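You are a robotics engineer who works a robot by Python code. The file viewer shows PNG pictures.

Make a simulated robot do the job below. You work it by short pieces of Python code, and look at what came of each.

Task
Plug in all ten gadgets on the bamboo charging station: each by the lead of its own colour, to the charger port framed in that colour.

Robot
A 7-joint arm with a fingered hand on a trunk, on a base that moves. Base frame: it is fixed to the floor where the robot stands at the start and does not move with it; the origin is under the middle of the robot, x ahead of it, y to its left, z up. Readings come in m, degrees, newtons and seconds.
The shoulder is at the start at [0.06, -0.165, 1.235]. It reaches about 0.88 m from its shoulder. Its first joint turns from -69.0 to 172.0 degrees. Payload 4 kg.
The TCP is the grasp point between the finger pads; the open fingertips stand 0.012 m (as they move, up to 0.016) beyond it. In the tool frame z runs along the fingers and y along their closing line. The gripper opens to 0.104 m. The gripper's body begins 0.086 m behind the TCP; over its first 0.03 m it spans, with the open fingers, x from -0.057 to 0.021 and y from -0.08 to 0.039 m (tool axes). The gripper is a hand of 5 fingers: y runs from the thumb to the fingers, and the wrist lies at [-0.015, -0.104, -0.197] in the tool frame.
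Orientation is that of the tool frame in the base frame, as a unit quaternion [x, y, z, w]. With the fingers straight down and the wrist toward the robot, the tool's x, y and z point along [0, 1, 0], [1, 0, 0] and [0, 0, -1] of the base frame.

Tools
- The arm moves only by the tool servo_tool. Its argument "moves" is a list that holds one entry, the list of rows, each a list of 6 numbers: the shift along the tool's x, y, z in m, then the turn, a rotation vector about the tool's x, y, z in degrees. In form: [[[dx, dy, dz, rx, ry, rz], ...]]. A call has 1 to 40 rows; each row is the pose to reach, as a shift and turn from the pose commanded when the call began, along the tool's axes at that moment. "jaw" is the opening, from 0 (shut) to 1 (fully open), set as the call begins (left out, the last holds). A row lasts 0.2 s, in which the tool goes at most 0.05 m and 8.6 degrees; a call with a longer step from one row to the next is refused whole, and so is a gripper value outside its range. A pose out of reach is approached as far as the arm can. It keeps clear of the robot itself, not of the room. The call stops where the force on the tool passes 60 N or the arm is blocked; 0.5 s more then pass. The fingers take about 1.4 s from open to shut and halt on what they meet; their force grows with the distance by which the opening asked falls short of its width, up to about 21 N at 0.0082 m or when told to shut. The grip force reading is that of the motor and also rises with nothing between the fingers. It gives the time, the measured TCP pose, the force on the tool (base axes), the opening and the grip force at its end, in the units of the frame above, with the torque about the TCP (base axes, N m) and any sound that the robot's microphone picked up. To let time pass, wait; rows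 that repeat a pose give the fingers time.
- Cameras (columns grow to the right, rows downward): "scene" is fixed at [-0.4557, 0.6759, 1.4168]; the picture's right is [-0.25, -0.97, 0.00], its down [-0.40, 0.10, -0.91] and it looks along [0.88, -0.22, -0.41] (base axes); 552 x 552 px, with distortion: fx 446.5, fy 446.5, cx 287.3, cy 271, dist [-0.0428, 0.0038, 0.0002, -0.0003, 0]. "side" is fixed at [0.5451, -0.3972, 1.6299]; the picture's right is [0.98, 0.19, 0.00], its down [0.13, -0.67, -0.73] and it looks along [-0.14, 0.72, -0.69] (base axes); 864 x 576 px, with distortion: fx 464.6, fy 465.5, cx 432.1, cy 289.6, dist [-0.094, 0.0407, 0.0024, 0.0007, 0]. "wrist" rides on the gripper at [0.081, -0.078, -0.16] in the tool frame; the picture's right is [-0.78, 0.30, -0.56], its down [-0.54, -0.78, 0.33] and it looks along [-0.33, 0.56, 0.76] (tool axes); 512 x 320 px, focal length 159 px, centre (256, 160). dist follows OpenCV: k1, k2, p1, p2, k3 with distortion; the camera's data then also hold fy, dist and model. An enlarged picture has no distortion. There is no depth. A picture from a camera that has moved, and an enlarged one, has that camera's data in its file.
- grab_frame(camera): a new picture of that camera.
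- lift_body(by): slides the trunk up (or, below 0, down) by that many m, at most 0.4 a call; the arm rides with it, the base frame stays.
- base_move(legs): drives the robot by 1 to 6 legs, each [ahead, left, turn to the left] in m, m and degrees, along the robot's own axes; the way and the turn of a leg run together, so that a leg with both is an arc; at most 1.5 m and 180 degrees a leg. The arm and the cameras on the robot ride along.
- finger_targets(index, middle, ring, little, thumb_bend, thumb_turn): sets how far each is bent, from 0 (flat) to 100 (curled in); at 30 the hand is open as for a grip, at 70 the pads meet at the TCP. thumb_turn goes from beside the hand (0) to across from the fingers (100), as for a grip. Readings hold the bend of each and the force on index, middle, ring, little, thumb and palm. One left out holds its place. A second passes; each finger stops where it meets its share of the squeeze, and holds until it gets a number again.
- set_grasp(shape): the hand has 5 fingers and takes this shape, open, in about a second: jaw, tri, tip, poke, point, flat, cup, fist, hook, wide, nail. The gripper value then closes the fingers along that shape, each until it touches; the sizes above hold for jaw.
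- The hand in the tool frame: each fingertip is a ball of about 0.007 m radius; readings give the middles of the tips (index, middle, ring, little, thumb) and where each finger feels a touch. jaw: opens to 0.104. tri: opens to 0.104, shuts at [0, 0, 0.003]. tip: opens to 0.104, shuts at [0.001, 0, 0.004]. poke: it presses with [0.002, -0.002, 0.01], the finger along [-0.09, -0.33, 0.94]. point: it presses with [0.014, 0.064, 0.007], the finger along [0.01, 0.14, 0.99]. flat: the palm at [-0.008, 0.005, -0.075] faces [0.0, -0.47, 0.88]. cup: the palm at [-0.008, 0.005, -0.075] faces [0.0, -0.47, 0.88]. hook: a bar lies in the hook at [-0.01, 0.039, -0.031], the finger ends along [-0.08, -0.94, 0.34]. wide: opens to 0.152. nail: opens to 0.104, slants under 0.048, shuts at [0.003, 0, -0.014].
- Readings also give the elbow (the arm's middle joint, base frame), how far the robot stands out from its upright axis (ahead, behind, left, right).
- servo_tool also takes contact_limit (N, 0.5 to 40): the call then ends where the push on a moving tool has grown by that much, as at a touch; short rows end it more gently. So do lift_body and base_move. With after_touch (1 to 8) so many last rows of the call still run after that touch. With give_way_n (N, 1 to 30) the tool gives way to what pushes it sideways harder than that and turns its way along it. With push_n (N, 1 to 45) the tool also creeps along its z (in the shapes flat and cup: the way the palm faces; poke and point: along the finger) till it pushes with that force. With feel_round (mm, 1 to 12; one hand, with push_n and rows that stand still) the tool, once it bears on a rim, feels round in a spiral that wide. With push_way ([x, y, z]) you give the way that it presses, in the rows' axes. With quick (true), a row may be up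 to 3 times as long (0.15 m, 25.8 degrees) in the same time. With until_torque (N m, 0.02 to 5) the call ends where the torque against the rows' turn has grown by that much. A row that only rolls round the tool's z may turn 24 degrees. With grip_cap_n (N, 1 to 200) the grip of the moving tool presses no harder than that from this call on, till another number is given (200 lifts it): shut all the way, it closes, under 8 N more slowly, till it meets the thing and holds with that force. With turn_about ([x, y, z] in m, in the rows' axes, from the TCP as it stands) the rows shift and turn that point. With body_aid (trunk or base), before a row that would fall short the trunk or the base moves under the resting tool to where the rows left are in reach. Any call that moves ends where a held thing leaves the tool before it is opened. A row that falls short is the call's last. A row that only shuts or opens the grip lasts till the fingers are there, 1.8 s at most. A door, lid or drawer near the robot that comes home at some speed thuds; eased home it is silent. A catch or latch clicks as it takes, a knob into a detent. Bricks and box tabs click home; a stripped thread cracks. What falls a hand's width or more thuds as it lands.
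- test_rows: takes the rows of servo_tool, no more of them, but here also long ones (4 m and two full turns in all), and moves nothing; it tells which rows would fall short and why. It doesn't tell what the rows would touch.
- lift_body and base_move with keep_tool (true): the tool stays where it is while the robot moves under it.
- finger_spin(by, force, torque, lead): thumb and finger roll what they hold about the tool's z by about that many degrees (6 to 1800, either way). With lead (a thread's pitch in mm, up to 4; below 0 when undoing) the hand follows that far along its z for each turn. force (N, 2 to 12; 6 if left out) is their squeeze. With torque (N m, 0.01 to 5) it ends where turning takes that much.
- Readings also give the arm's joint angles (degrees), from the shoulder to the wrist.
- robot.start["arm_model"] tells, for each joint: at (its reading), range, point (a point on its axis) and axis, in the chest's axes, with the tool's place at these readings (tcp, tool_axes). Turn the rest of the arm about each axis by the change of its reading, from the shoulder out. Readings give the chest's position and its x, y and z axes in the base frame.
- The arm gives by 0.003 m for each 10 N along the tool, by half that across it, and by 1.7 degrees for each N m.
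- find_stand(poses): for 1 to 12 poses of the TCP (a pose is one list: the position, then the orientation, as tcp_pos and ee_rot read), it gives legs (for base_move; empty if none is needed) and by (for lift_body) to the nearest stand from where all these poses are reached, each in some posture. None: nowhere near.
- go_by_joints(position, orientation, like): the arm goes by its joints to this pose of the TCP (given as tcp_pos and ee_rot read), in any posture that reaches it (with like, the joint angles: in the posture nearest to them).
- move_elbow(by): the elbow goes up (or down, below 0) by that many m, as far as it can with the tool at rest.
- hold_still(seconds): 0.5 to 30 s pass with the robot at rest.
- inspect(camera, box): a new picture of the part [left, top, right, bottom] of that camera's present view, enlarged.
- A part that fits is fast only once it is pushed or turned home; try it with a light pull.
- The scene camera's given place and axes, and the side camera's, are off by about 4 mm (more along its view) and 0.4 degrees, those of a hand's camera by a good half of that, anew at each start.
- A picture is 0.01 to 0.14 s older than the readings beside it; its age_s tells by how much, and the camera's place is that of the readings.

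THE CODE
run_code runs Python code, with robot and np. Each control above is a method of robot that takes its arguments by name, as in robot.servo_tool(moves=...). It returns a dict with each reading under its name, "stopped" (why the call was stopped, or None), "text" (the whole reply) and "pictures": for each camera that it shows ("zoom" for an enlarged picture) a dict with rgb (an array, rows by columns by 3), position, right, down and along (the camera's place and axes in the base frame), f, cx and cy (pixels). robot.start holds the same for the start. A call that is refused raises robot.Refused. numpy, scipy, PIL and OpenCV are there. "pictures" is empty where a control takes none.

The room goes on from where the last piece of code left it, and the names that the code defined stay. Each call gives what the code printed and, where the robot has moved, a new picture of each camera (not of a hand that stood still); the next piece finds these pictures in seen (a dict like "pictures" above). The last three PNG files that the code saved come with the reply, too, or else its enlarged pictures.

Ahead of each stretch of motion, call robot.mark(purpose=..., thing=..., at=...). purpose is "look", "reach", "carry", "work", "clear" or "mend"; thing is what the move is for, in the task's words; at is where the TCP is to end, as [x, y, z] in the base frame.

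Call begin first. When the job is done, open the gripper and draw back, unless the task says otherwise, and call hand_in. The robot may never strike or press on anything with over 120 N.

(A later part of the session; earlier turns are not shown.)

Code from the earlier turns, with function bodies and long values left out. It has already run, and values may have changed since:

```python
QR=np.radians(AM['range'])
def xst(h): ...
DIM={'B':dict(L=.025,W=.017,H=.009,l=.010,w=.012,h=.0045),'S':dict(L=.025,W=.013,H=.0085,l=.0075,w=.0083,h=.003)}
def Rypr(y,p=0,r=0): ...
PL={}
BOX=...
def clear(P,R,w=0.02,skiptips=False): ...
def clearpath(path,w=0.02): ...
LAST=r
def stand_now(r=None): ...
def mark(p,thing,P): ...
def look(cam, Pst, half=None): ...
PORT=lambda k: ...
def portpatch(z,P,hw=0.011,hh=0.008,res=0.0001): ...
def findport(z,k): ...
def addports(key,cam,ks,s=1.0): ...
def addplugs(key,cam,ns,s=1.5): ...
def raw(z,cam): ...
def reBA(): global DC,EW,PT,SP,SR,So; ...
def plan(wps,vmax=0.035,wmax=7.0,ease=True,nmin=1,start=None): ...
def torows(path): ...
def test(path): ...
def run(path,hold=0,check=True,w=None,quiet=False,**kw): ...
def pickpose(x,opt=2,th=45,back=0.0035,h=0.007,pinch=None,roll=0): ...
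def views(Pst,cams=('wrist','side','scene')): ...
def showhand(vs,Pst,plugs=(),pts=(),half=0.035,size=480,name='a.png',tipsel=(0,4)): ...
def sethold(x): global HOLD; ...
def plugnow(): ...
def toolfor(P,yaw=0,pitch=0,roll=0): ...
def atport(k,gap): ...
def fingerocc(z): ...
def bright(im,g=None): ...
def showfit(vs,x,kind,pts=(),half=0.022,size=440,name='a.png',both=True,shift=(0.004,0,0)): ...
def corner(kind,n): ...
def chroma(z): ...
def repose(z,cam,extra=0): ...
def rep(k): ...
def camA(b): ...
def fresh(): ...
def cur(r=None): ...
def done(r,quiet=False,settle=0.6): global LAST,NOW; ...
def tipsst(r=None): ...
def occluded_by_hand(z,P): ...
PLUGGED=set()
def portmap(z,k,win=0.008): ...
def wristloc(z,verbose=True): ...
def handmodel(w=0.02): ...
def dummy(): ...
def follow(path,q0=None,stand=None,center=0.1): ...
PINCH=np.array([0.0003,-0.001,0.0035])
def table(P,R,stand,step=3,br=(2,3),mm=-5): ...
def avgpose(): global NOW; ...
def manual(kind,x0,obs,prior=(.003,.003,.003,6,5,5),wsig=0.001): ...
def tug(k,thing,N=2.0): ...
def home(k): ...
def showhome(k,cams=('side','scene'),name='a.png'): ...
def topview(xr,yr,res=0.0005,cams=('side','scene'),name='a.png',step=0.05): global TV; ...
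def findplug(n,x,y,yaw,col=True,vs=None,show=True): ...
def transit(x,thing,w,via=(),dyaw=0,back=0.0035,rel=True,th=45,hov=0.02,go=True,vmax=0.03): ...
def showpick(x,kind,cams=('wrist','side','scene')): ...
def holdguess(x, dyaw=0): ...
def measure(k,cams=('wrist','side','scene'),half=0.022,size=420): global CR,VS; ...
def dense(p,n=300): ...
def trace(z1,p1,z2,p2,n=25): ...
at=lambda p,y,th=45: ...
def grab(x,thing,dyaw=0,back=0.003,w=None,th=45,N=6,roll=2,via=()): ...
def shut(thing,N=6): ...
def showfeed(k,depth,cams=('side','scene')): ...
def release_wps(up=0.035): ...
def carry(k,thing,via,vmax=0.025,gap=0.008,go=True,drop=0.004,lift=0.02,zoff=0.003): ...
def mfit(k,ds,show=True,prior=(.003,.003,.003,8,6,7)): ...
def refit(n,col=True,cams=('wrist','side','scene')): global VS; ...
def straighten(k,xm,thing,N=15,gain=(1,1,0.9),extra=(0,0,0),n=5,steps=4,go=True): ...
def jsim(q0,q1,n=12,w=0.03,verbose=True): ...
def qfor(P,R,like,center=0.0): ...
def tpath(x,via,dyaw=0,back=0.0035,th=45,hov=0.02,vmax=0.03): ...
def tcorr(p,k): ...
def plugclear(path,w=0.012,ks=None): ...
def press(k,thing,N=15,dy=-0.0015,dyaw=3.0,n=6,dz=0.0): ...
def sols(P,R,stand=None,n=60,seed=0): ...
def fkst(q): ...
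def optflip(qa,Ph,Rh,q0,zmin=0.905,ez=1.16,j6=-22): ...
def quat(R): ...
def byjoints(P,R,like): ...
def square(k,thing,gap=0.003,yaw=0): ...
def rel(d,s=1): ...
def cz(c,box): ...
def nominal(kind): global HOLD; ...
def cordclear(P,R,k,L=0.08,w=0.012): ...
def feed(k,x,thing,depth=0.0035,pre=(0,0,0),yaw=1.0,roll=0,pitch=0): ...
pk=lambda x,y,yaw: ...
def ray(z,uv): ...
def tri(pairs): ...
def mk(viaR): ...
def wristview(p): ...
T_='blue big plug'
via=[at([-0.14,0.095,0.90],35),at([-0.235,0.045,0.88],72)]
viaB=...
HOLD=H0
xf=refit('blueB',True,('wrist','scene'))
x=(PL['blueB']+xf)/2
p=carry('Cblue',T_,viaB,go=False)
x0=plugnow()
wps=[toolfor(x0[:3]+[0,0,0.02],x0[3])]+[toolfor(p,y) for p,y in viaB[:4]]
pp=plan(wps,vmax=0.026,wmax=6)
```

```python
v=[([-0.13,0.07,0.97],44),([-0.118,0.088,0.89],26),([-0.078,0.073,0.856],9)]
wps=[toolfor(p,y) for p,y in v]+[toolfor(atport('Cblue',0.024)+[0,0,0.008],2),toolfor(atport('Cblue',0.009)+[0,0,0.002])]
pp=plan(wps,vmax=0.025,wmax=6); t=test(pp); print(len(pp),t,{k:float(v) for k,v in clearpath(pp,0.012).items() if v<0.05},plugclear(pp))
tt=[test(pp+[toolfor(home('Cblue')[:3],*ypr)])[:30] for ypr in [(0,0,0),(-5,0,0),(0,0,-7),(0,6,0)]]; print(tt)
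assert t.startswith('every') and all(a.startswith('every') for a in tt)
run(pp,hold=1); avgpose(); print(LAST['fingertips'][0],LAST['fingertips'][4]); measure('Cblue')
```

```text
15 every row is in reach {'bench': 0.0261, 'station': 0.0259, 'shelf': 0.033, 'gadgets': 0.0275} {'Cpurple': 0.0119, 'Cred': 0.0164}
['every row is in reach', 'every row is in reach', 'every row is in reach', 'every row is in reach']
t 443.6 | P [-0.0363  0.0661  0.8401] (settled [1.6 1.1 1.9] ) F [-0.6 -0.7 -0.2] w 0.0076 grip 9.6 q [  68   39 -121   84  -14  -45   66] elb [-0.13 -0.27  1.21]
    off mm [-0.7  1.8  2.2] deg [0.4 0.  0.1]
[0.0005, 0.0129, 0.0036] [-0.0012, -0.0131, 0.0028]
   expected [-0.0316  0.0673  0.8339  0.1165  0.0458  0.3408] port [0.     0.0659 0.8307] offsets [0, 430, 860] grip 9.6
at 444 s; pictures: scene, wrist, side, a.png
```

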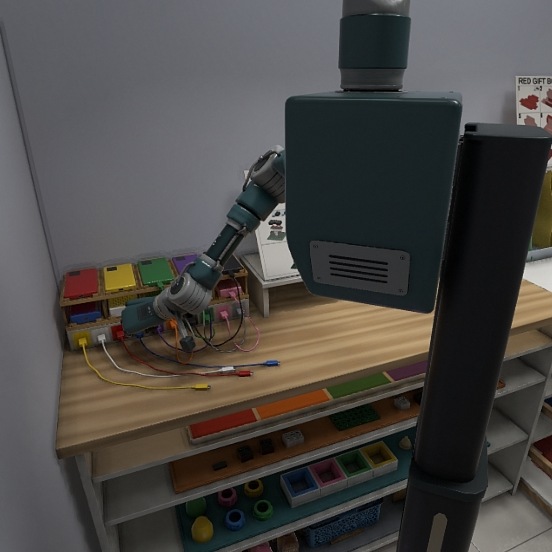

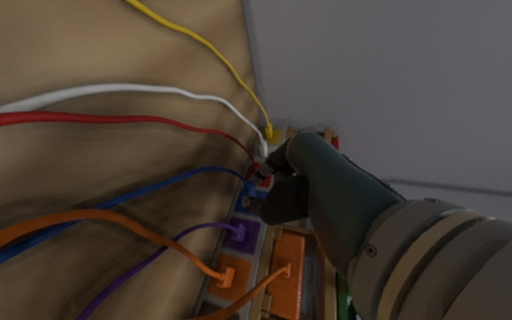

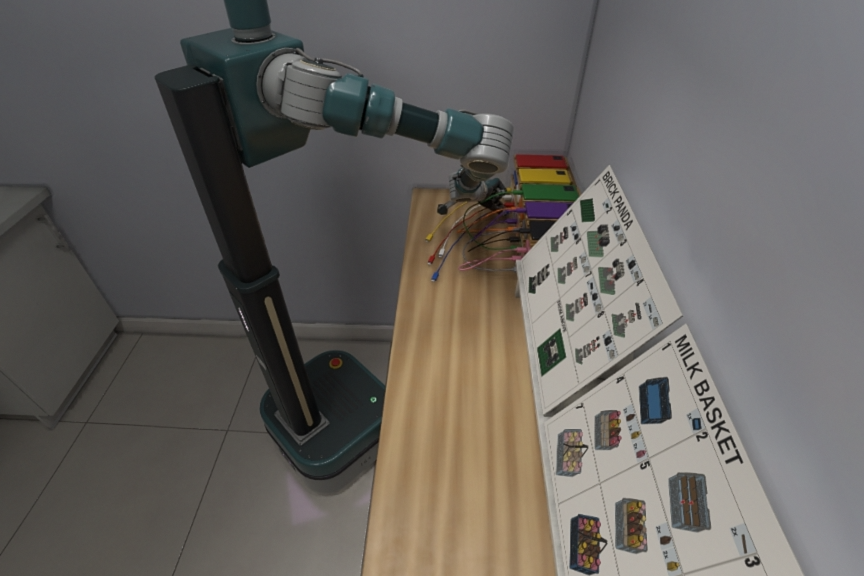

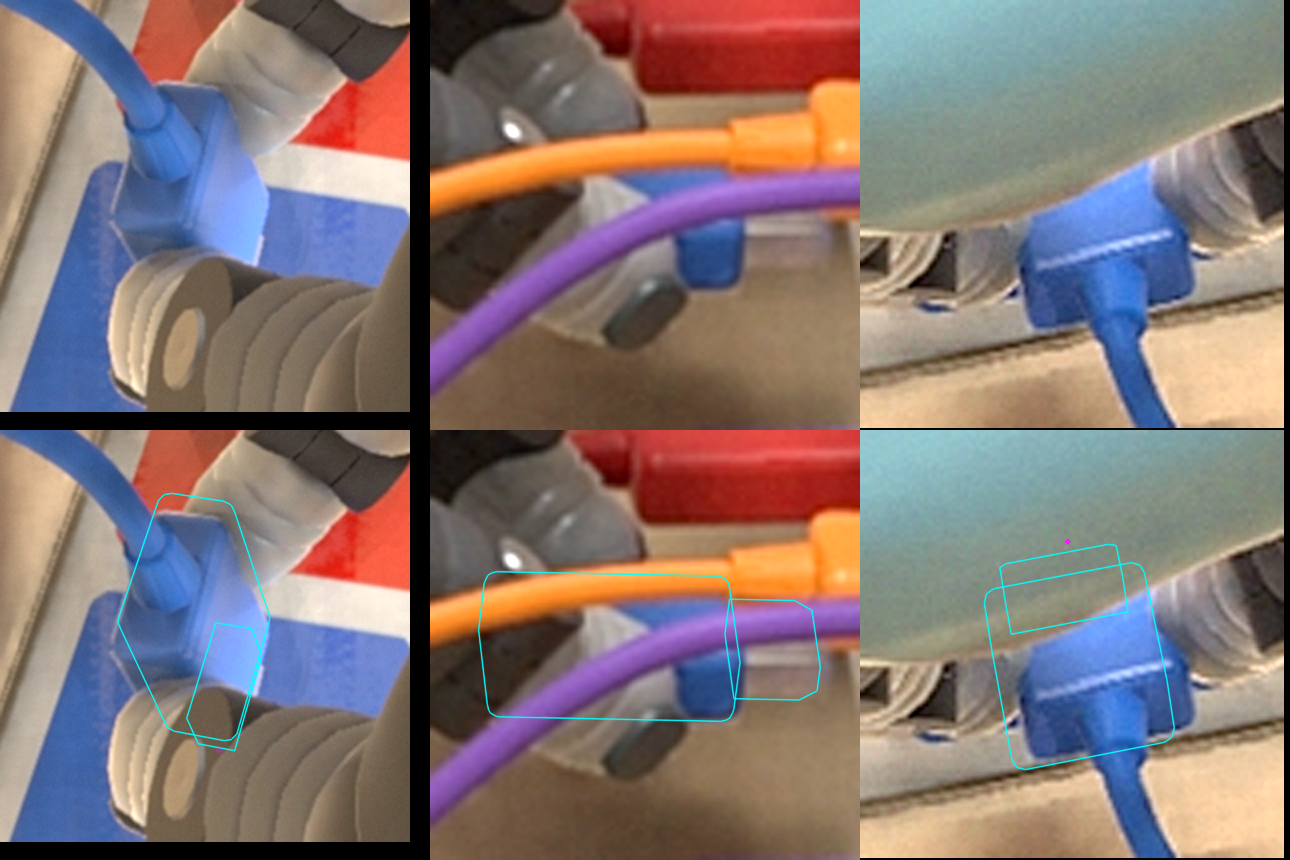

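```python
xm=mfit('Cblue',[dict(rtl=(221,91),rtr=(188,236),rbr=(112,221),ftl=(268,195)),dict(ftr=(315,223),fbr=(311,289),mtr=(399,228)),dict(rtl=(162,271),rtr=(327,231),rbr=(336,292),rbl=(169,331))],prior=(.003,.003,.003,10,8,10))
```

```text
res [ 0.4  1.2 -0.9 -1.3  1.   0.1 -0.3  0.   0.5  0.7 -0.4 -1.3 -0.   0.2  2.  -0.5 -2.7  0.9 -2.2  0.6  3.4 -0.4] wrist shift [-0.4 -0.6 -0.4]
   fit [-0.0311  0.0659  0.8347  3.1749 -0.864  -0.842 ] tip vs port [-9.9  1.1  4.3]
at 444 s; pictures: a.png
```

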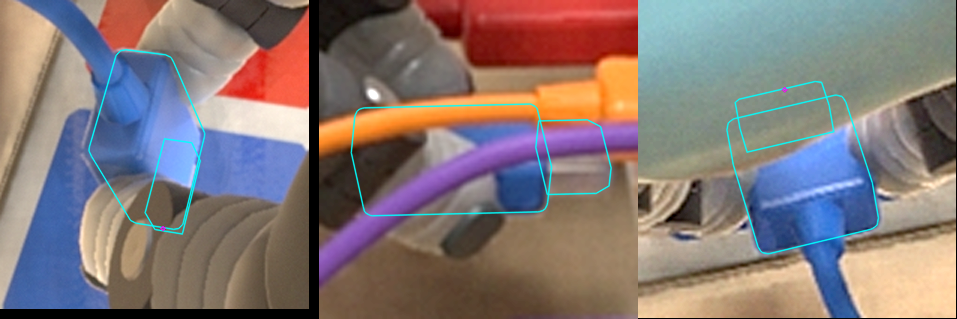

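```python
T_='blue big plug into the blue charger port'
feed('Cblue',xm,T_,depth=0.0035,yaw=1.8,roll=-0.4,pitch=-0.3,pre=(0,-0.0004,0.0002))
showfeed('Cblue',0.002)
```

```text
feed: F [-3.8 -0.1  0. ] [0.0015, 0.0122, 0.0031] [-0.0016, -0.0122, 0.0031]
   tip vs port mm [2.9 0.1 0.3] (home at 8.5) ypr [ 2.1 -0.2 -0.6] ff 20.4 20.9 tq [-0.02 -0.02  0.01]
at 446 s; pictures: scene, wrist, side, a.png
```

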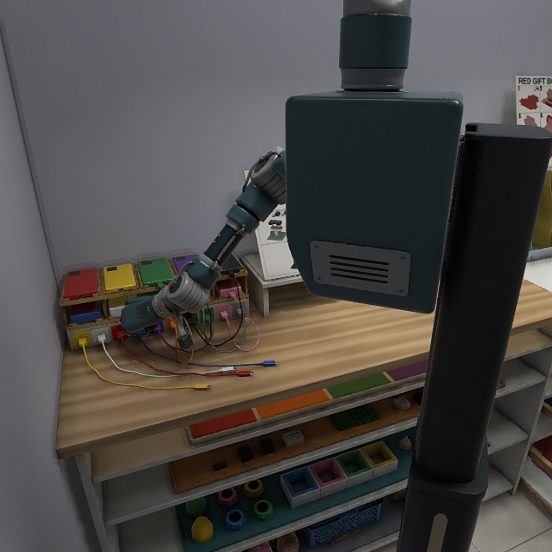

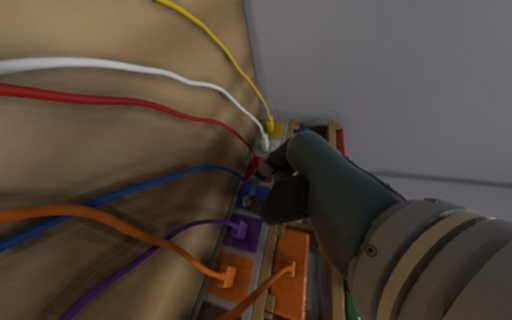

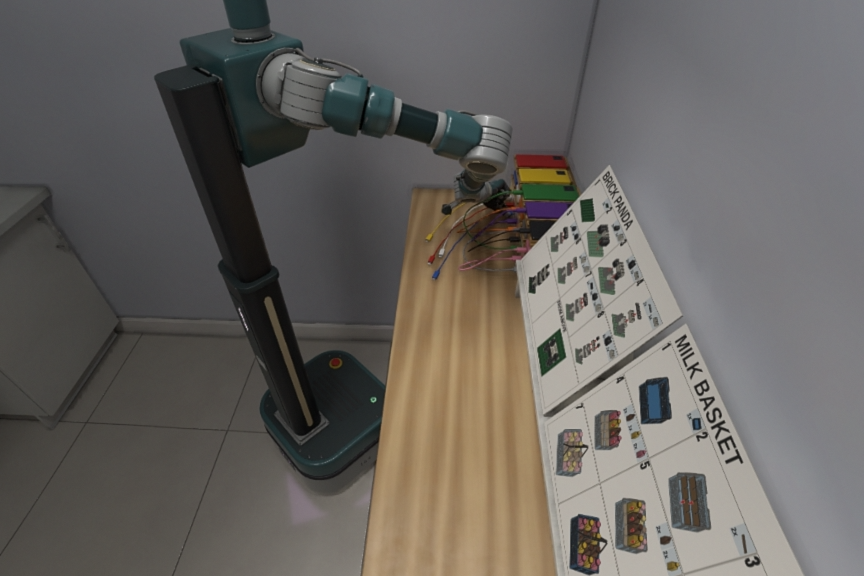

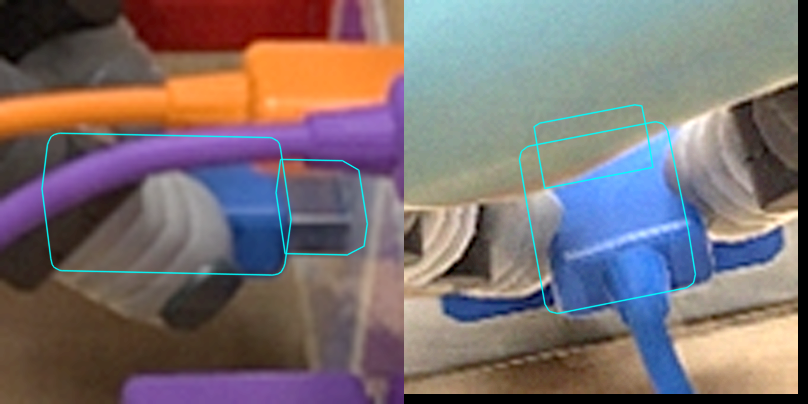

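```python
if press('Cblue',T_,N=17,dy=-0.0008,dyaw=0.6,n=7,dz=0.0005):
    tug('Cblue',T_); PLUGGED.add('Cblue')
showhome('Cblue')
```

```text
mean force: [-13.2, -2.68, 1.58] / heard: snap
   press: F [-15.6  -1.8   1.9]
   tip vs port mm [11.4  1.2  0.4] (home at 8.5) ypr [ 2.9  0.2 -0.3] ff 23.5 24.6 tq [-0.01  0.01  0.05]
    mean force: [-3.74, 1.71, -1.26]
   tug: F [ 4.4  3.6 -4.1]
   tip vs port mm [ 8.4 -1.1  0.5] (home at 8.5) ypr [ 2.1 -0.5 -0.4] ff 22.2 19.7 tq [0.01 0.03 0.02]
at 449 s; pictures: scene, wrist, side, a.png
```

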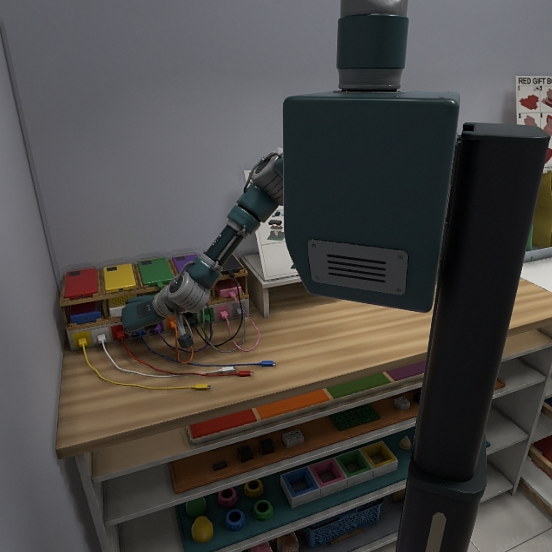

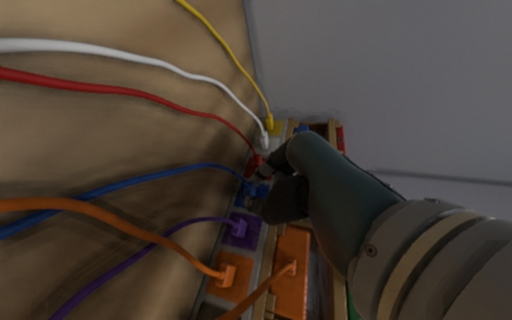

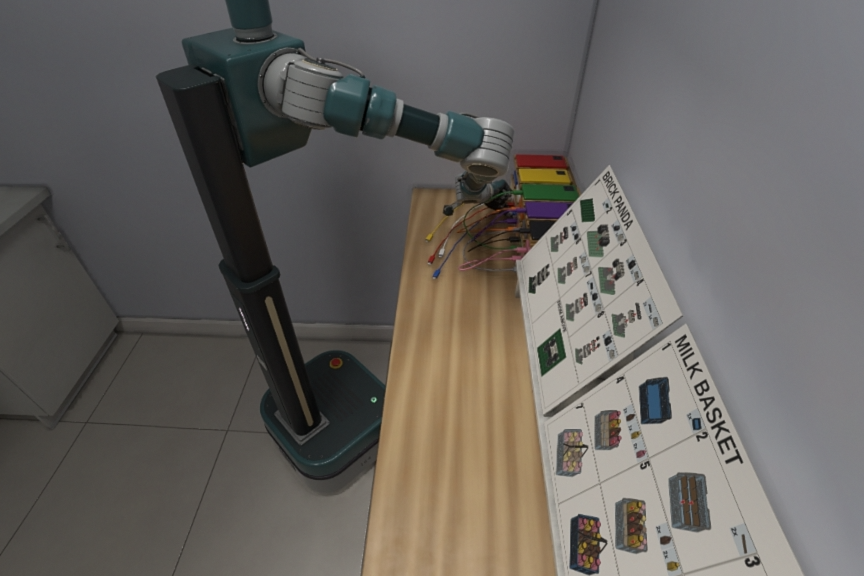

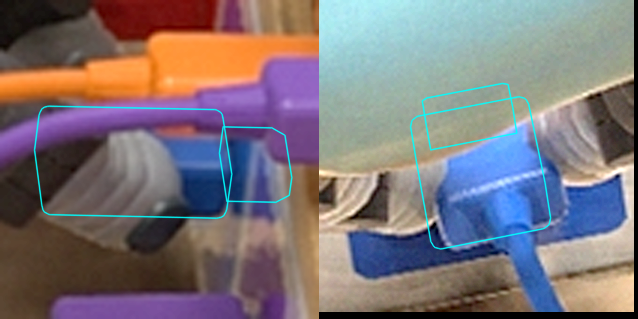

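```python
import inspect as _i
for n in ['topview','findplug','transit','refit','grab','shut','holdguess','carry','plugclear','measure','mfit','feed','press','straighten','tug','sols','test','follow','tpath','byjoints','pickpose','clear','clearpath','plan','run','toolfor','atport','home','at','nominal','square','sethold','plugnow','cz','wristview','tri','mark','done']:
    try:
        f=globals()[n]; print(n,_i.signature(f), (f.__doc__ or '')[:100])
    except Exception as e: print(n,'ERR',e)
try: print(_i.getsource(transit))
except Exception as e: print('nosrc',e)
print(PL)
print(PLUGGED)
topview((-0.33,0.02),(-0.28,0.25),0.0005,['side','scene'])
```

```text
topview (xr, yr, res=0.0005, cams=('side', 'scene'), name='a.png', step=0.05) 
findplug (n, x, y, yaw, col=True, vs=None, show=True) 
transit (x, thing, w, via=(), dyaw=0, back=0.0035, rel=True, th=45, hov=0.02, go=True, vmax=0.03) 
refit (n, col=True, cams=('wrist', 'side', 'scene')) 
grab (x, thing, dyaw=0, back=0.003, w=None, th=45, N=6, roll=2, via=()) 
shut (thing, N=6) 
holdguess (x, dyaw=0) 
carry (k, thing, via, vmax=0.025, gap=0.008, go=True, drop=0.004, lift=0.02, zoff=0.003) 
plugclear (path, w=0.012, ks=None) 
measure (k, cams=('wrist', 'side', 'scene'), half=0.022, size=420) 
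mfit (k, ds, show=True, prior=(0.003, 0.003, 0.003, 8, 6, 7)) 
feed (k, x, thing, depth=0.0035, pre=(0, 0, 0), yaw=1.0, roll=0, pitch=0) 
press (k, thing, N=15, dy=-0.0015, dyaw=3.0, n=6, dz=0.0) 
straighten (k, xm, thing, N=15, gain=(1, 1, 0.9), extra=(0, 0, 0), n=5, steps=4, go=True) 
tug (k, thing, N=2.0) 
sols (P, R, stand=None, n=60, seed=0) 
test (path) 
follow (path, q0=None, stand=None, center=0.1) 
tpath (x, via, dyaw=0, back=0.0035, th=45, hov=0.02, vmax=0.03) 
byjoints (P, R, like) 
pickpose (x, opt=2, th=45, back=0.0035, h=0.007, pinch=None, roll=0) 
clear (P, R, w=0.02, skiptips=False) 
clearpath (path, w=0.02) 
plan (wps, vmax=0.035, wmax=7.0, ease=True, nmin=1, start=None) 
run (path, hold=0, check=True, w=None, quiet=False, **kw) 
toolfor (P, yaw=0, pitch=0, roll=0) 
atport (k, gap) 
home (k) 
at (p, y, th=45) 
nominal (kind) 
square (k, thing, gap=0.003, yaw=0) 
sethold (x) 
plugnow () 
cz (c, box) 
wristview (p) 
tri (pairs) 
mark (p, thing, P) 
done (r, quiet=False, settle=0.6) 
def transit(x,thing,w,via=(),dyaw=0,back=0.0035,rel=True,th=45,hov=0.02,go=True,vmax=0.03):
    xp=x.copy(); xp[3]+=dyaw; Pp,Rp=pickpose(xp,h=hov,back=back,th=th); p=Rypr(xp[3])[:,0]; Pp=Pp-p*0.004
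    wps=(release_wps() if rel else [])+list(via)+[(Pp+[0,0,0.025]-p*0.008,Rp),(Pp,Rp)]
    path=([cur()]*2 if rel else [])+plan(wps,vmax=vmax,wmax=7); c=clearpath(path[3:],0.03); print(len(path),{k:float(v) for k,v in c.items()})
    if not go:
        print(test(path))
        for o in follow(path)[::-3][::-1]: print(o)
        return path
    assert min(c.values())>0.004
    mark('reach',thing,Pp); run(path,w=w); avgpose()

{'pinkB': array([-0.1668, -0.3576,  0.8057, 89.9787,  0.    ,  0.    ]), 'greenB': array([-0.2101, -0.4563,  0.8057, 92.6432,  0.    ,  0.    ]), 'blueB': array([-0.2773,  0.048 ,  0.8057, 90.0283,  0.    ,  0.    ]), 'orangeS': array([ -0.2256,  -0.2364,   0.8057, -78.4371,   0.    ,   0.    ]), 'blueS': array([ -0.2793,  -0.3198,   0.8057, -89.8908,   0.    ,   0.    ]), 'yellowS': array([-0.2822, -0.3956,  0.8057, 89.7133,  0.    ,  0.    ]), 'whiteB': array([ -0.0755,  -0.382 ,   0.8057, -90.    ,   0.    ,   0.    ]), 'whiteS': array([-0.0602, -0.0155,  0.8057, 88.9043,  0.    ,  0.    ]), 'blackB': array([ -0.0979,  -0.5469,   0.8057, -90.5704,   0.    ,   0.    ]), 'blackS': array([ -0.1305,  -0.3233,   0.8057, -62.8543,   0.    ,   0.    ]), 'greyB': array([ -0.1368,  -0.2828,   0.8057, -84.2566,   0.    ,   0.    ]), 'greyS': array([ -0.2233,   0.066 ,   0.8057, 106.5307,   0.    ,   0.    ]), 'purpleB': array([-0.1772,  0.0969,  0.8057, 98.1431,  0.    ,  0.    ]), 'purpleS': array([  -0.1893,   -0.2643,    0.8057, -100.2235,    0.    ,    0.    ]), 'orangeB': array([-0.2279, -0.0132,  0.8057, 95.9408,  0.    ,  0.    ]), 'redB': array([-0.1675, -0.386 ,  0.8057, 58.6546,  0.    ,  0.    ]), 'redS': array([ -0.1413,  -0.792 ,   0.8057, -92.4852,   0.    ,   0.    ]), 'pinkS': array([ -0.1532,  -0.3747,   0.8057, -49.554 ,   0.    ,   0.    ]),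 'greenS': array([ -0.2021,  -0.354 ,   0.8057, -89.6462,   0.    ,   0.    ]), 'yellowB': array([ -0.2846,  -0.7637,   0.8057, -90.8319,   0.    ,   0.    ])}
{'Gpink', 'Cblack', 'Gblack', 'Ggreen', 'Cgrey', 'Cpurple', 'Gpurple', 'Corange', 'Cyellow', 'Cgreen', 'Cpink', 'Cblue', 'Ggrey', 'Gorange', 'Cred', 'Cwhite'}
at 449 s; pictures: a.png
```

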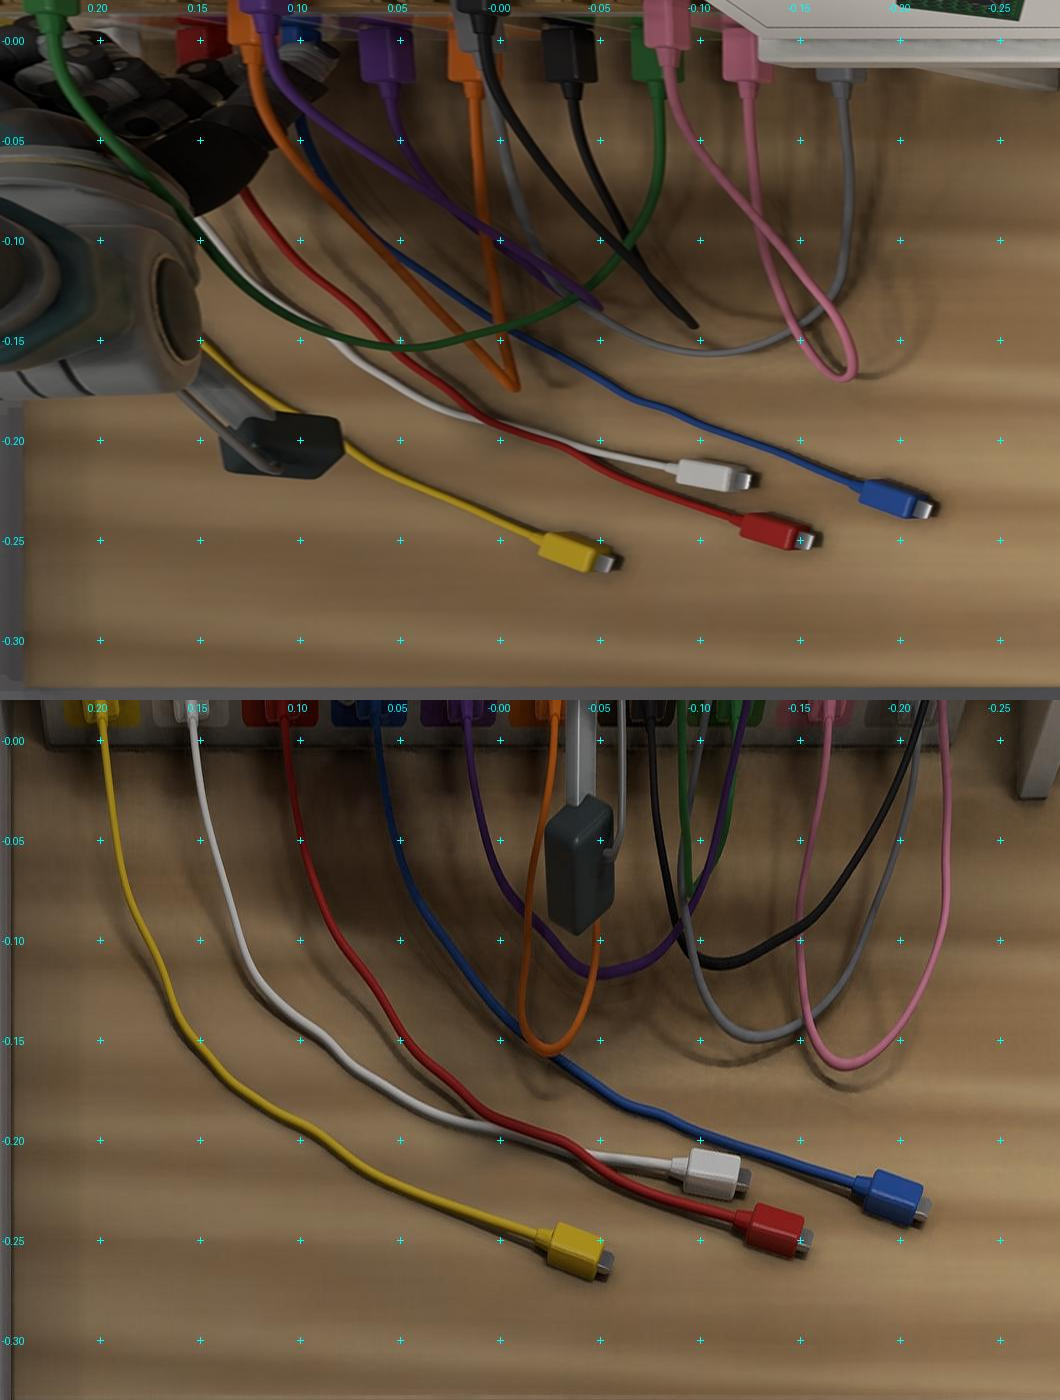

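```python
print(BOX); print(DIM); print(PINCH); print(np.degrees(QR))
```

```text
{'bench': ([-0.325, -1.2, 0.5], [0.2, 0.25, np.float64(0.8010328165268839)]), 'wall': ([-1, 0.247, 0], [0.3, 0.4, 2]), 'riser': ([-0.035, -1.1, 0.8975], [0.2, -0.2566, 0.91]), 'leg': ([-0.022, -0.276, 0.79], [0.2, -0.26, 0.9]), 'station': ([0, -0.228, 0.79], [0.17, 0.228, 0.871]), 'shelf': ([0, -0.228, 0.927], [0.17, 0.228, 0.9425]), 'gadgets': ([0.003, -0.228, 0.79], [0.17, 0.228, 0.952])}
{'B': {'L': 0.0253, 'W': 0.016, 'H': 0.0083, 'l': 0.0085, 'w': 0.0117, 'h': 0.0043}, 'S': {'L': 0.025, 'W': 0.0123, 'H': 0.008, 'l': 0.0068, 'w': 0.0081, 'h': 0.0026}}
[ 0.0003 -0.001   0.0035]
[[ -66.  170.]
 [ -23.  147.]
 [-147.  147.]
 [   2.  144.]
 [-164.  164.]
 [-115.  115.]
 [-172.  172.]]
at 449 s; pictures: none, as the robot has not moved
```

```python
for n,x,y,yaw,col in [('yellowS',-0.256,-0.036,-113,True),('whiteS',-0.218,-0.104,-98,False),('redS',-0.246,-0.137,-108,True),('blueS',-0.229,-0.196,-109,True)]:
    findplug(n,x,y,yaw,col)
    print(n,PL[n])
print(stand_now(),cur(),LAST['joint angles'])
```

```text
yellowS [  -0.2552   -0.0371    0.8057 -111.7244    0.        0.    ] [32, 56] 0.49
yellowS [  -0.2552   -0.0371    0.8057 -111.7244    0.        0.    ]
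whiteS [ -0.2174  -0.1051   0.8057 -99.9778   0.       0.    ] [32, 44] 0.31
whiteS [ -0.2174  -0.1051   0.8057 -99.9778   0.       0.    ]
redS [  -0.2452   -0.1371    0.8057 -107.361     0.        0.    ] [34, 53] 0.25
redS [  -0.2452   -0.1371    0.8057 -107.361     0.        0.    ]
blueS [  -0.2291   -0.1963    0.8057 -109.7392    0.        0.    ] [36, 51] 0.27
blueS [  -0.2291   -0.1963    0.8057 -109.7392    0.        0.    ]
(np.float64(-0.6059584876956726), np.float64(-0.24210312858110122), np.float64(46.828657346932644), np.float64(1.3268)) (array([-0.0188,  0.0638,  0.8355]), array([[-0.7114,  0.0162,  0.7026],
       [ 0.0511,  0.9983,  0.0288],
       [-0.7009,  0.0564, -0.711 ]])) [66.6, 39.8, -118.6, 81.4, -15.0, -42.4, 66.4]
at 449 s; pictures: b.png
```

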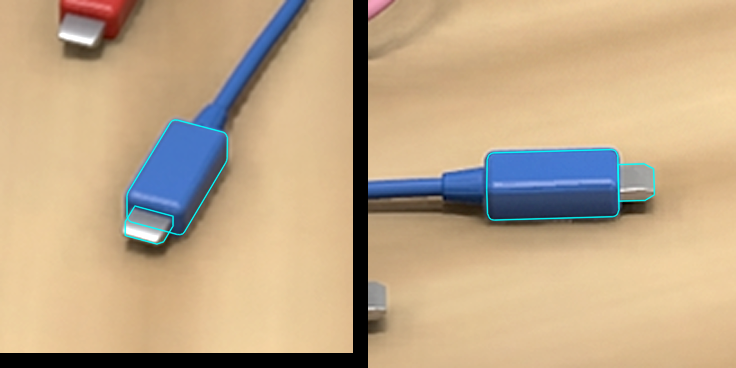

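```python
HOLD_save=HOLD
nominal('S')
def cyc(n,k,dyaw=0):
    x=PL[n].copy(); x[3]+=dyaw
    Pp,Rp=pickpose(x,h=0.0068,back=0.0035,roll=2)
    return (Pp,Rp),toolfor(atport(k,-0.008))
seq=[('blueS','Gblue'),('redS','Gred'),('whiteS','Gwhite'),('yellowS','Gyellow')]
def fullpath(dyaw=3):
    wps=[]
    for n,k in seq:
        a,b=cyc(n,k,dyaw)
        wps+= [at([-0.14,0.0,0.93],-40),(a[0]+[0,0,0.05],a[1]),a,(a[0]+[0,0,0.05],a[1]),at([-0.16,0.05,0.92],-45),(b[0]+[-0.04,0,0],b[1]),b,(b[0]+[-0.04,0,0.04],b[1])]
    return plan(wps,vmax=0.04,wmax=8,ease=False)
FP=fullpath(); print(len(FP))
def marg(o):
    q=np.array([a[0] for a in o]); m=np.minimum(q-np.degrees(QR[:,0]),np.degrees(QR[:,1])-q); return m.min(0).round(),sum(not a[1] for a in o),np.abs(np.diff(q,axis=0)).max(0)
s0=stand_now()
for dy in (0,0.06,0.12,0.18):
  for dx in (0,0.03):
    for h in (47,):
        for z in (1.33,1.39):
            s=(s0[0]+dx,s0[1]+dy,h,z)
            o=follow([cur()]*3+FP,stand=s,center=0.1)
            print(np.round(s,2),marg(o[3:]))
HOLD=HOLD_save
```

```text
144
[-0.61 -0.24 47.    1.33] (array([82., 27., 12., 34., 82.,  0., 39.]), 13, array([ 7.,  5., 10.,  9., 14., 12., 15.]))
[-0.61 -0.24 47.    1.39] (array([92., 23., 16., 41., 98.,  0., 45.]), 15, array([ 5.,  5.,  8., 12., 12., 12., 12.]))
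[-0.58 -0.24 47.    1.33] (array([81., 24., 11., 33., 79.,  0., 33.]), 12, array([ 8.,  6., 11.,  9., 15., 12., 17.]))
[-0.58 -0.24 47.    1.39] (array([91., 21., 14., 42., 92.,  0., 39.]), 16, array([ 7.,  5., 11., 12., 15., 12., 16.]))
[-0.61 -0.18 47.    1.33] (array([81., 34.,  9., 25., 84.,  0., 36.]), 13, array([ 8.,  6., 11.,  9., 13., 12., 16.]))
[-0.61 -0.18 47.    1.39] (array([92., 33., 13., 35., 95.,  0., 42.]), 16, array([ 6.,  5.,  7., 10., 13., 12., 12.]))
[-0.58 -0.18 47.    1.33] (array([80., 30.,  8., 24., 80.,  0., 30.]), 13, array([11.,  6., 14.,  8., 16., 12., 19.]))
[-0.58 -0.18 47.    1.39] (array([91., 31., 10., 33., 91.,  0., 36.]), 18, array([ 9.,  6., 12., 10., 15., 12., 16.]))
[-0.61 -0.12 47.    1.33] (array([81., 41.,  6., 18., 88.,  0., 34.]), 19, array([ 9.,  7., 11.,  9., 17., 12., 16.]))
[-0.61 -0.12 47.    1.39] (array([93., 42.,  9., 28., 99.,  0., 41.]), 21, array([ 6.,  5.,  9., 10., 14., 11., 13.]))
[-0.58 -0.12 47.    1.33] (array([80., 36.,  3., 16., 84.,  0., 27.]), 19, array([13.,  8., 18.,  9., 19., 12., 21.]))
[-0.58 -0.12 47.    1.39] (array([84., 37.,  6., 27., 95.,  0., 34.]), 27, array([10.,  6., 13.,  9., 19., 11., 17.]))
[-0.61 -0.06 47.    1.33] (array([84., 48.,  3., 12., 94.,  0., 33.]), 25, array([11.,  7., 13., 10., 18., 13., 17.]))
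[-0.61 -0.06 47.    1.39] (array([ 84.,  50.,   8.,  23., 105.,   0.,  39.]), 28, array([ 9.,  6., 10., 10., 14., 12., 14.]))
[-0.58 -0.06 47.    1.33] (array([83., 43.,  1., 10., 91.,  0., 27.]), 29, array([16.,  9., 18.,  9., 23., 14., 24.]))
[-0.58 -0.06 47.    1.39] (array([ 76.,  44.,   4.,  21., 101.,   0.,  33.]), 40, array([12.,  7., 14., 10., 20., 12., 19.]))
at 449 s; pictures: none, as the robot has not moved
```

```python
nominal('S')
for n,k in seq:
    a,b=cyc(n,k,3)
    for nm,p in ((n,a),(k,b)):
        S=sols(*p,stand=s0[:3]+(1.385,),n=50)
        neg=[s for s in S if s[1][5]<0][:2]; pos=[s for s in S if s[1][5]>0][:2]
        print(nm); 
        for s in neg+pos: print('   ',s)
HOLD=HOLD_save
print(test(tpath(PL['blueS'],[at([-0.14,0.0,0.93],-40)],dyaw=3)))
```

```text
blueS
    (np.float64(13.0), array([  -3.,   -5.,   -7.,   80.,  -58., -102.,   57.]), array([-0.47, -0.29,  1.05]))
    (np.float64(13.0), array([  62.,   20., -134.,   80.,   70.,  -93.,  130.]), array([-0.18, -0.18,  1.22]))
    (np.float64(7.0), array([  47.,   28., -109.,   80., -131.,  108.,  -58.]), array([-0.19, -0.25,  1.17]))
    (np.float64(2.0), array([  -0.,    7.,  -23.,   80.,  141.,  113., -114.]), array([-0.41, -0.32,  1.05]))
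Gblue
    (np.float64(46.0), array([ 54.,  23., -89.,  56.,  -6., -32.,  36.]), array([-0.19, -0.2 ,  1.2 ]))
    (np.float64(46.0), array([ 51.,  23., -83.,  56.,  -6., -32.,  31.]), array([-0.19, -0.21,  1.19]))
redS
    (np.float64(11.0), array([   2.,  -10.,  -10.,   72.,  -60., -104.,   59.]), array([-0.47, -0.25,  1.05]))
    (np.float64(8.0), array([   3.,   -6.,  -16.,   72.,  -54., -107.,   62.]), array([-0.45, -0.26,  1.05]))
    (np.float64(8.0), array([  51.,   19., -113.,   72., -126.,  107.,  -59.]), array([-0.21, -0.19,  1.17]))
    (np.float64(2.0), array([   6.,    1.,  -26.,   72.,  138.,  113., -113.]), array([-0.41, -0.27,  1.05]))
Gred
    (np.float64(52.0), array([ 59.,  29., -90.,  68.,   3., -39.,  29.]), array([-0.16, -0.22,  1.23]))
    (np.float64(52.0), array([ 60.,  29., -91.,  68.,   3., -39.,  30.]), array([-0.16, -0.22,  1.23]))
whiteS
    (np.float64(13.0), array([  6., -10., -11.,  67., -62., -99.,  56.]), array([-0.45, -0.23,  1.06]))
    (np.float64(11.0), array([   8.,   -4.,  -21.,   67.,  -51., -104.,   60.]), array([-0.42, -0.24,  1.05]))
    (np.float64(14.0), array([  56.,   13., -122.,   67., -123.,  101.,  -65.]), array([-0.21, -0.16,  1.19]))
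    (np.float64(6.0), array([  10.,    1.,  -29.,   67.,  139.,  109., -116.]), array([-0.39, -0.25,  1.05]))
Gwhite
    (np.float64(61.0), array([ 47.,  38., -84.,  75., -11., -36.,  37.]), array([-0.16, -0.3 ,  1.19]))
    (np.float64(60.0), array([ 38.,  37., -70.,  75., -10., -34.,  24.]), array([-0.18, -0.31,  1.17]))
yellowS
    (np.float64(17.0), array([  58.,   -3., -130.,   45.,   79.,  -98.,  114.]), array([-0.28, -0.09,  1.2 ]))
    (np.float64(7.0), array([  21.,  -15.,  -13.,   45.,  -53., -108.,   73.]), array([-0.42, -0.15,  1.09]))
    (np.float64(11.0), array([  54.,    0., -116.,   45., -115.,  104.,  -68.]), array([-0.27, -0.11,  1.18]))
    (np.float64(3.0), array([  43.,    3.,  -89.,   45., -144.,  112.,  -75.]), array([-0.29, -0.14,  1.14]))
Gyellow
    (np.float64(59.0), array([ 42.,  42., -70.,  85.,  -1., -41.,  18.]), array([-0.17, -0.32,  1.19]))
    (np.float64(59.0), array([ 30.,  36., -49.,  85.,   0., -41.,  -0.]), array([-0.2 , -0.33,  1.14]))
every row is in reach
at 449 s; pictures: scene, wrist, side
```

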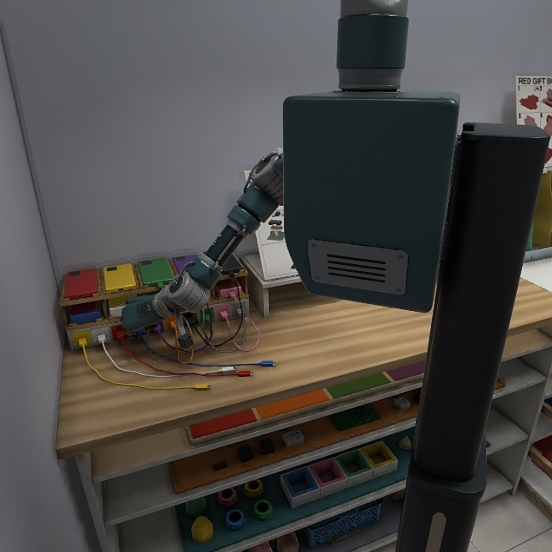

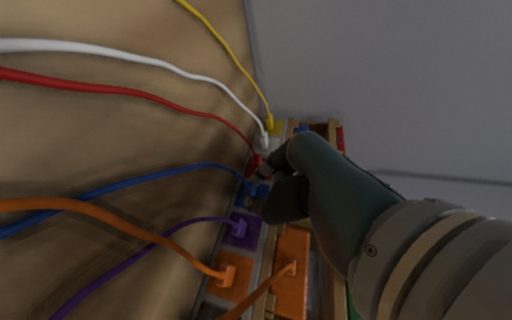

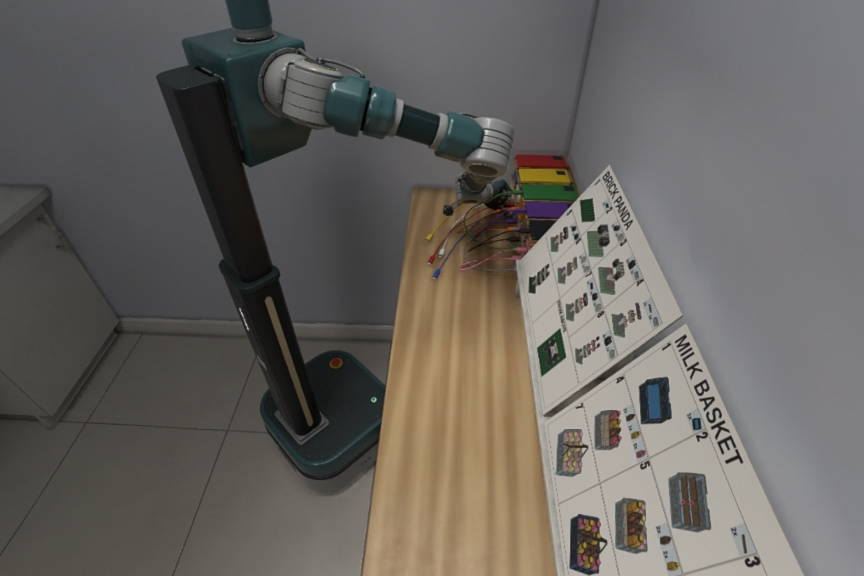

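```python
nominal('S')
def chain(dyaw,items):
    wps=[]
    for n,k in items:
        a,b=cyc(n,k,dyaw)
        wps+= [at([-0.17,0.06,0.92],-20),at([-0.22,-0.02,0.90],-65),(a[0]+[0,0,0.04],a[1]),a,(a[0]+[0,0,0.05],a[1]),at([-0.22,0.03,0.90],-65),at([-0.14,0.10,0.92],-20),(b[0]+[-0.03,0,0],b[1]),b]
    return wps
for dyaw in (0,3):
    print(dyaw,test(chain(dyaw,seq[:2])))
    print(dyaw,test(chain(dyaw,seq[2:])))
for n,k in seq:
    a,b=cyc(n,k,0); print(k,{kk:round(float(v),3) for kk,v in clear(*b,0.012).items() if v<0.04},plugclear([b],ks=PLUGGED|{kk for _,kk in seq[:seq.index((n,k))]}))
HOLD=HOLD_save
```

```text
0 every row is in reach
0 every row is in reach
3 every row is in reach
3 every row is in reach
Gblue {'wall': 0.022, 'station': 0.009, 'shelf': 0.003, 'gadgets': 0.005} {}
Gred {'wall': 0.022, 'shelf': 0.003, 'gadgets': 0.006} {}
Gwhite {'station': 0.01, 'shelf': 0.003, 'gadgets': 0.005} {}
Gyellow {'shelf': 0.004, 'gadgets': 0.007} {}
at 449 s; pictures: scene, wrist, side
```

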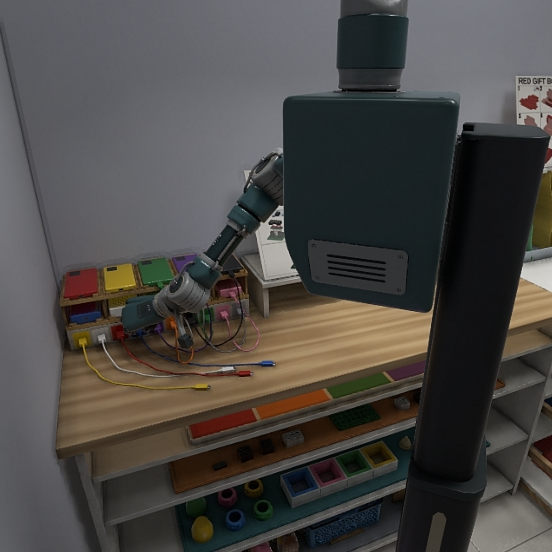

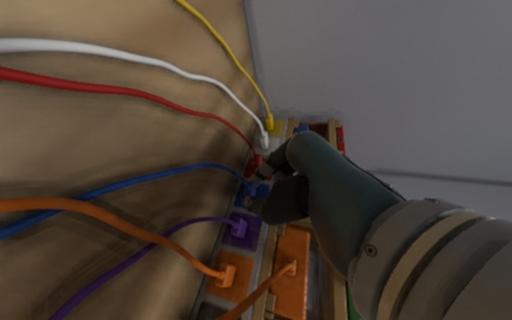

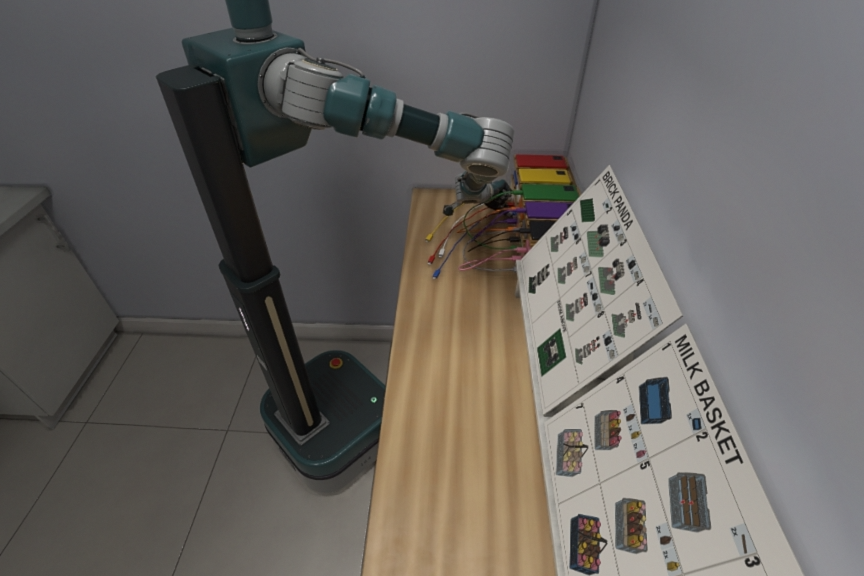

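```python
T_='blue small plug'
via=[at([-0.165,0.062,0.905],-18),at([-0.225,-0.05,0.89],-70)]
p=tpath(PL['blueS'],via,dyaw=1); print(len(p),test(p),plugclear(p[3:],0.024))
transit(PL['blueS'],T_,0.024,via=via,dyaw=1)
xf=refit('blueS')
```

```text
24 every row is in reach {}
24 {'bench': 0.0118, 'wall': 0.1227, 'riser': 0.1611, 'leg': 0.1713, 'station': 0.0372, 'shelf': 0.0355, 'gadgets': 0.0385, 'board': 0.1768}
t 456.3 | P [-0.2298 -0.1886  0.8264] (settled [-0.5  0.3  0.7] ) F [ 0.7 -0.3  0.1] w 0.0251 grip 0.0 q [  64   31 -121   94   66 -106  129] elb [-0.15 -0.23  1.19]
    off mm [-4.8 -1.2  2.3] deg [-0.4 -0.   0.1]
blueS [  -0.2291   -0.1963    0.8057 -109.7392    0.        0.    ] -> [  -0.2302   -0.1959    0.8057 -109.2237    0.        0.    ] [81, 33, 29] 0.44
at 456 s; pictures: scene, wrist, side, a.png
```

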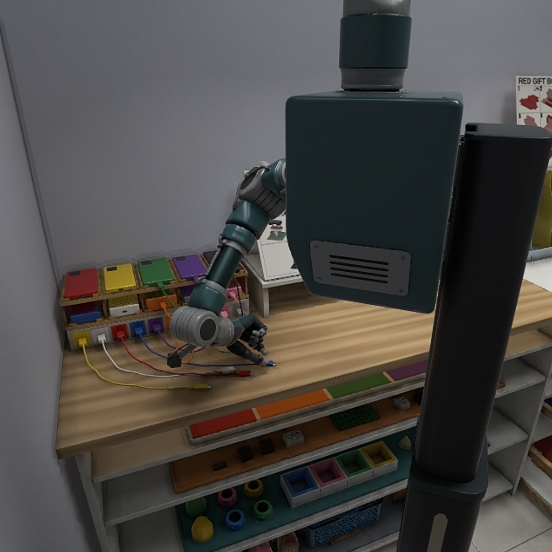

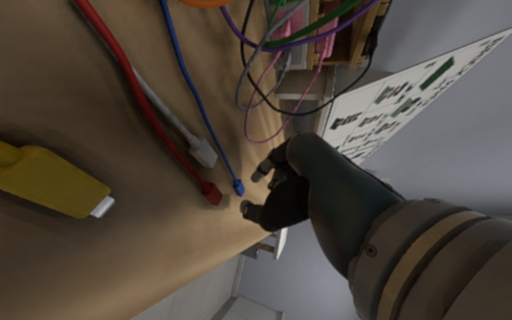

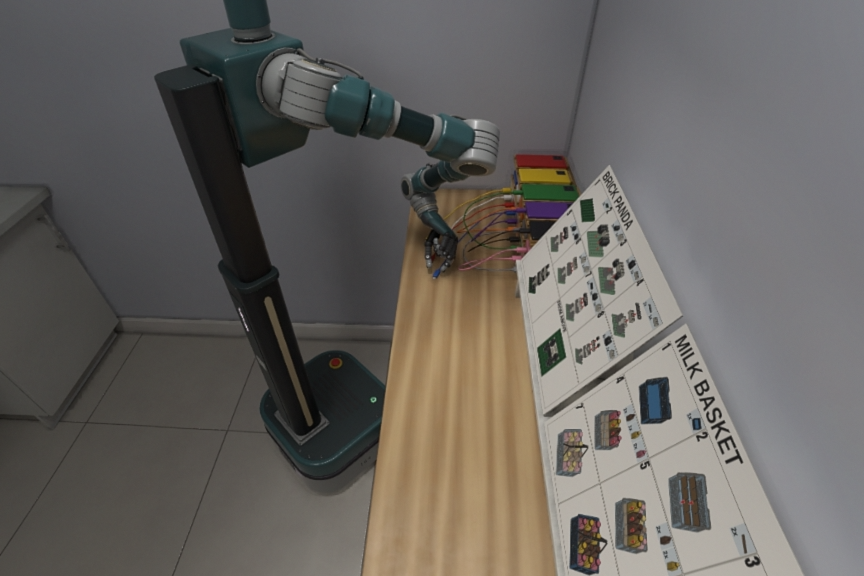

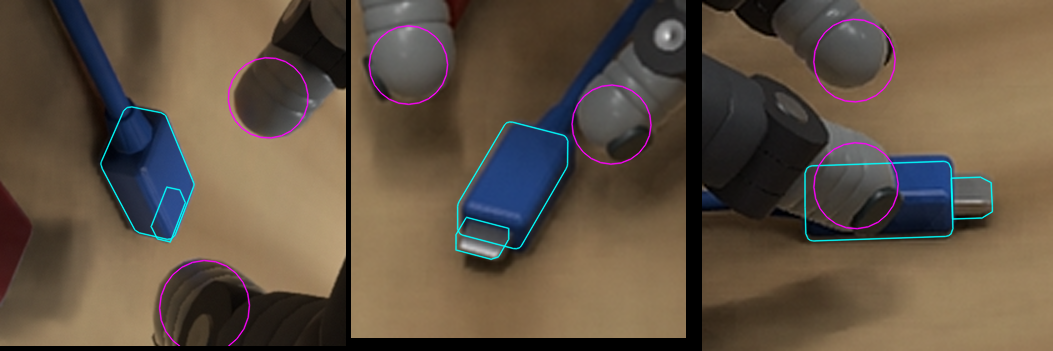

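```python
x=(PL['blueS']+xf)/2
grab(x,T_,back=0.0035,dyaw=0.5)
print(np.round(LAST['joint angles']))
T=tipsst()[[0,4]]; l=Rypr(x[3]); print('tips in plug frame mm',(((T-x[:3])@l)*1000).round(1))
```

```text
near: [0.7 0.6 0.8] F [ 0.2 -0.8  1. ]
    mean force: [0.27, 0.41, 2.99]
down: [ 0.5  1.  -1. ] F [ 0.6 -1.1  4.4] tips z [0.8069 0.8088] ff [0.5, 0.1, 0.0, 0.0, 3.9, 0.0]
[  62.   30. -122.   91.   65. -105.  130.]
tips in plug frame mm [[ -3.5  20.1   1.2]
 [ -3.2 -17.6   3.1]]
at 459 s; pictures: scene, wrist, side
```

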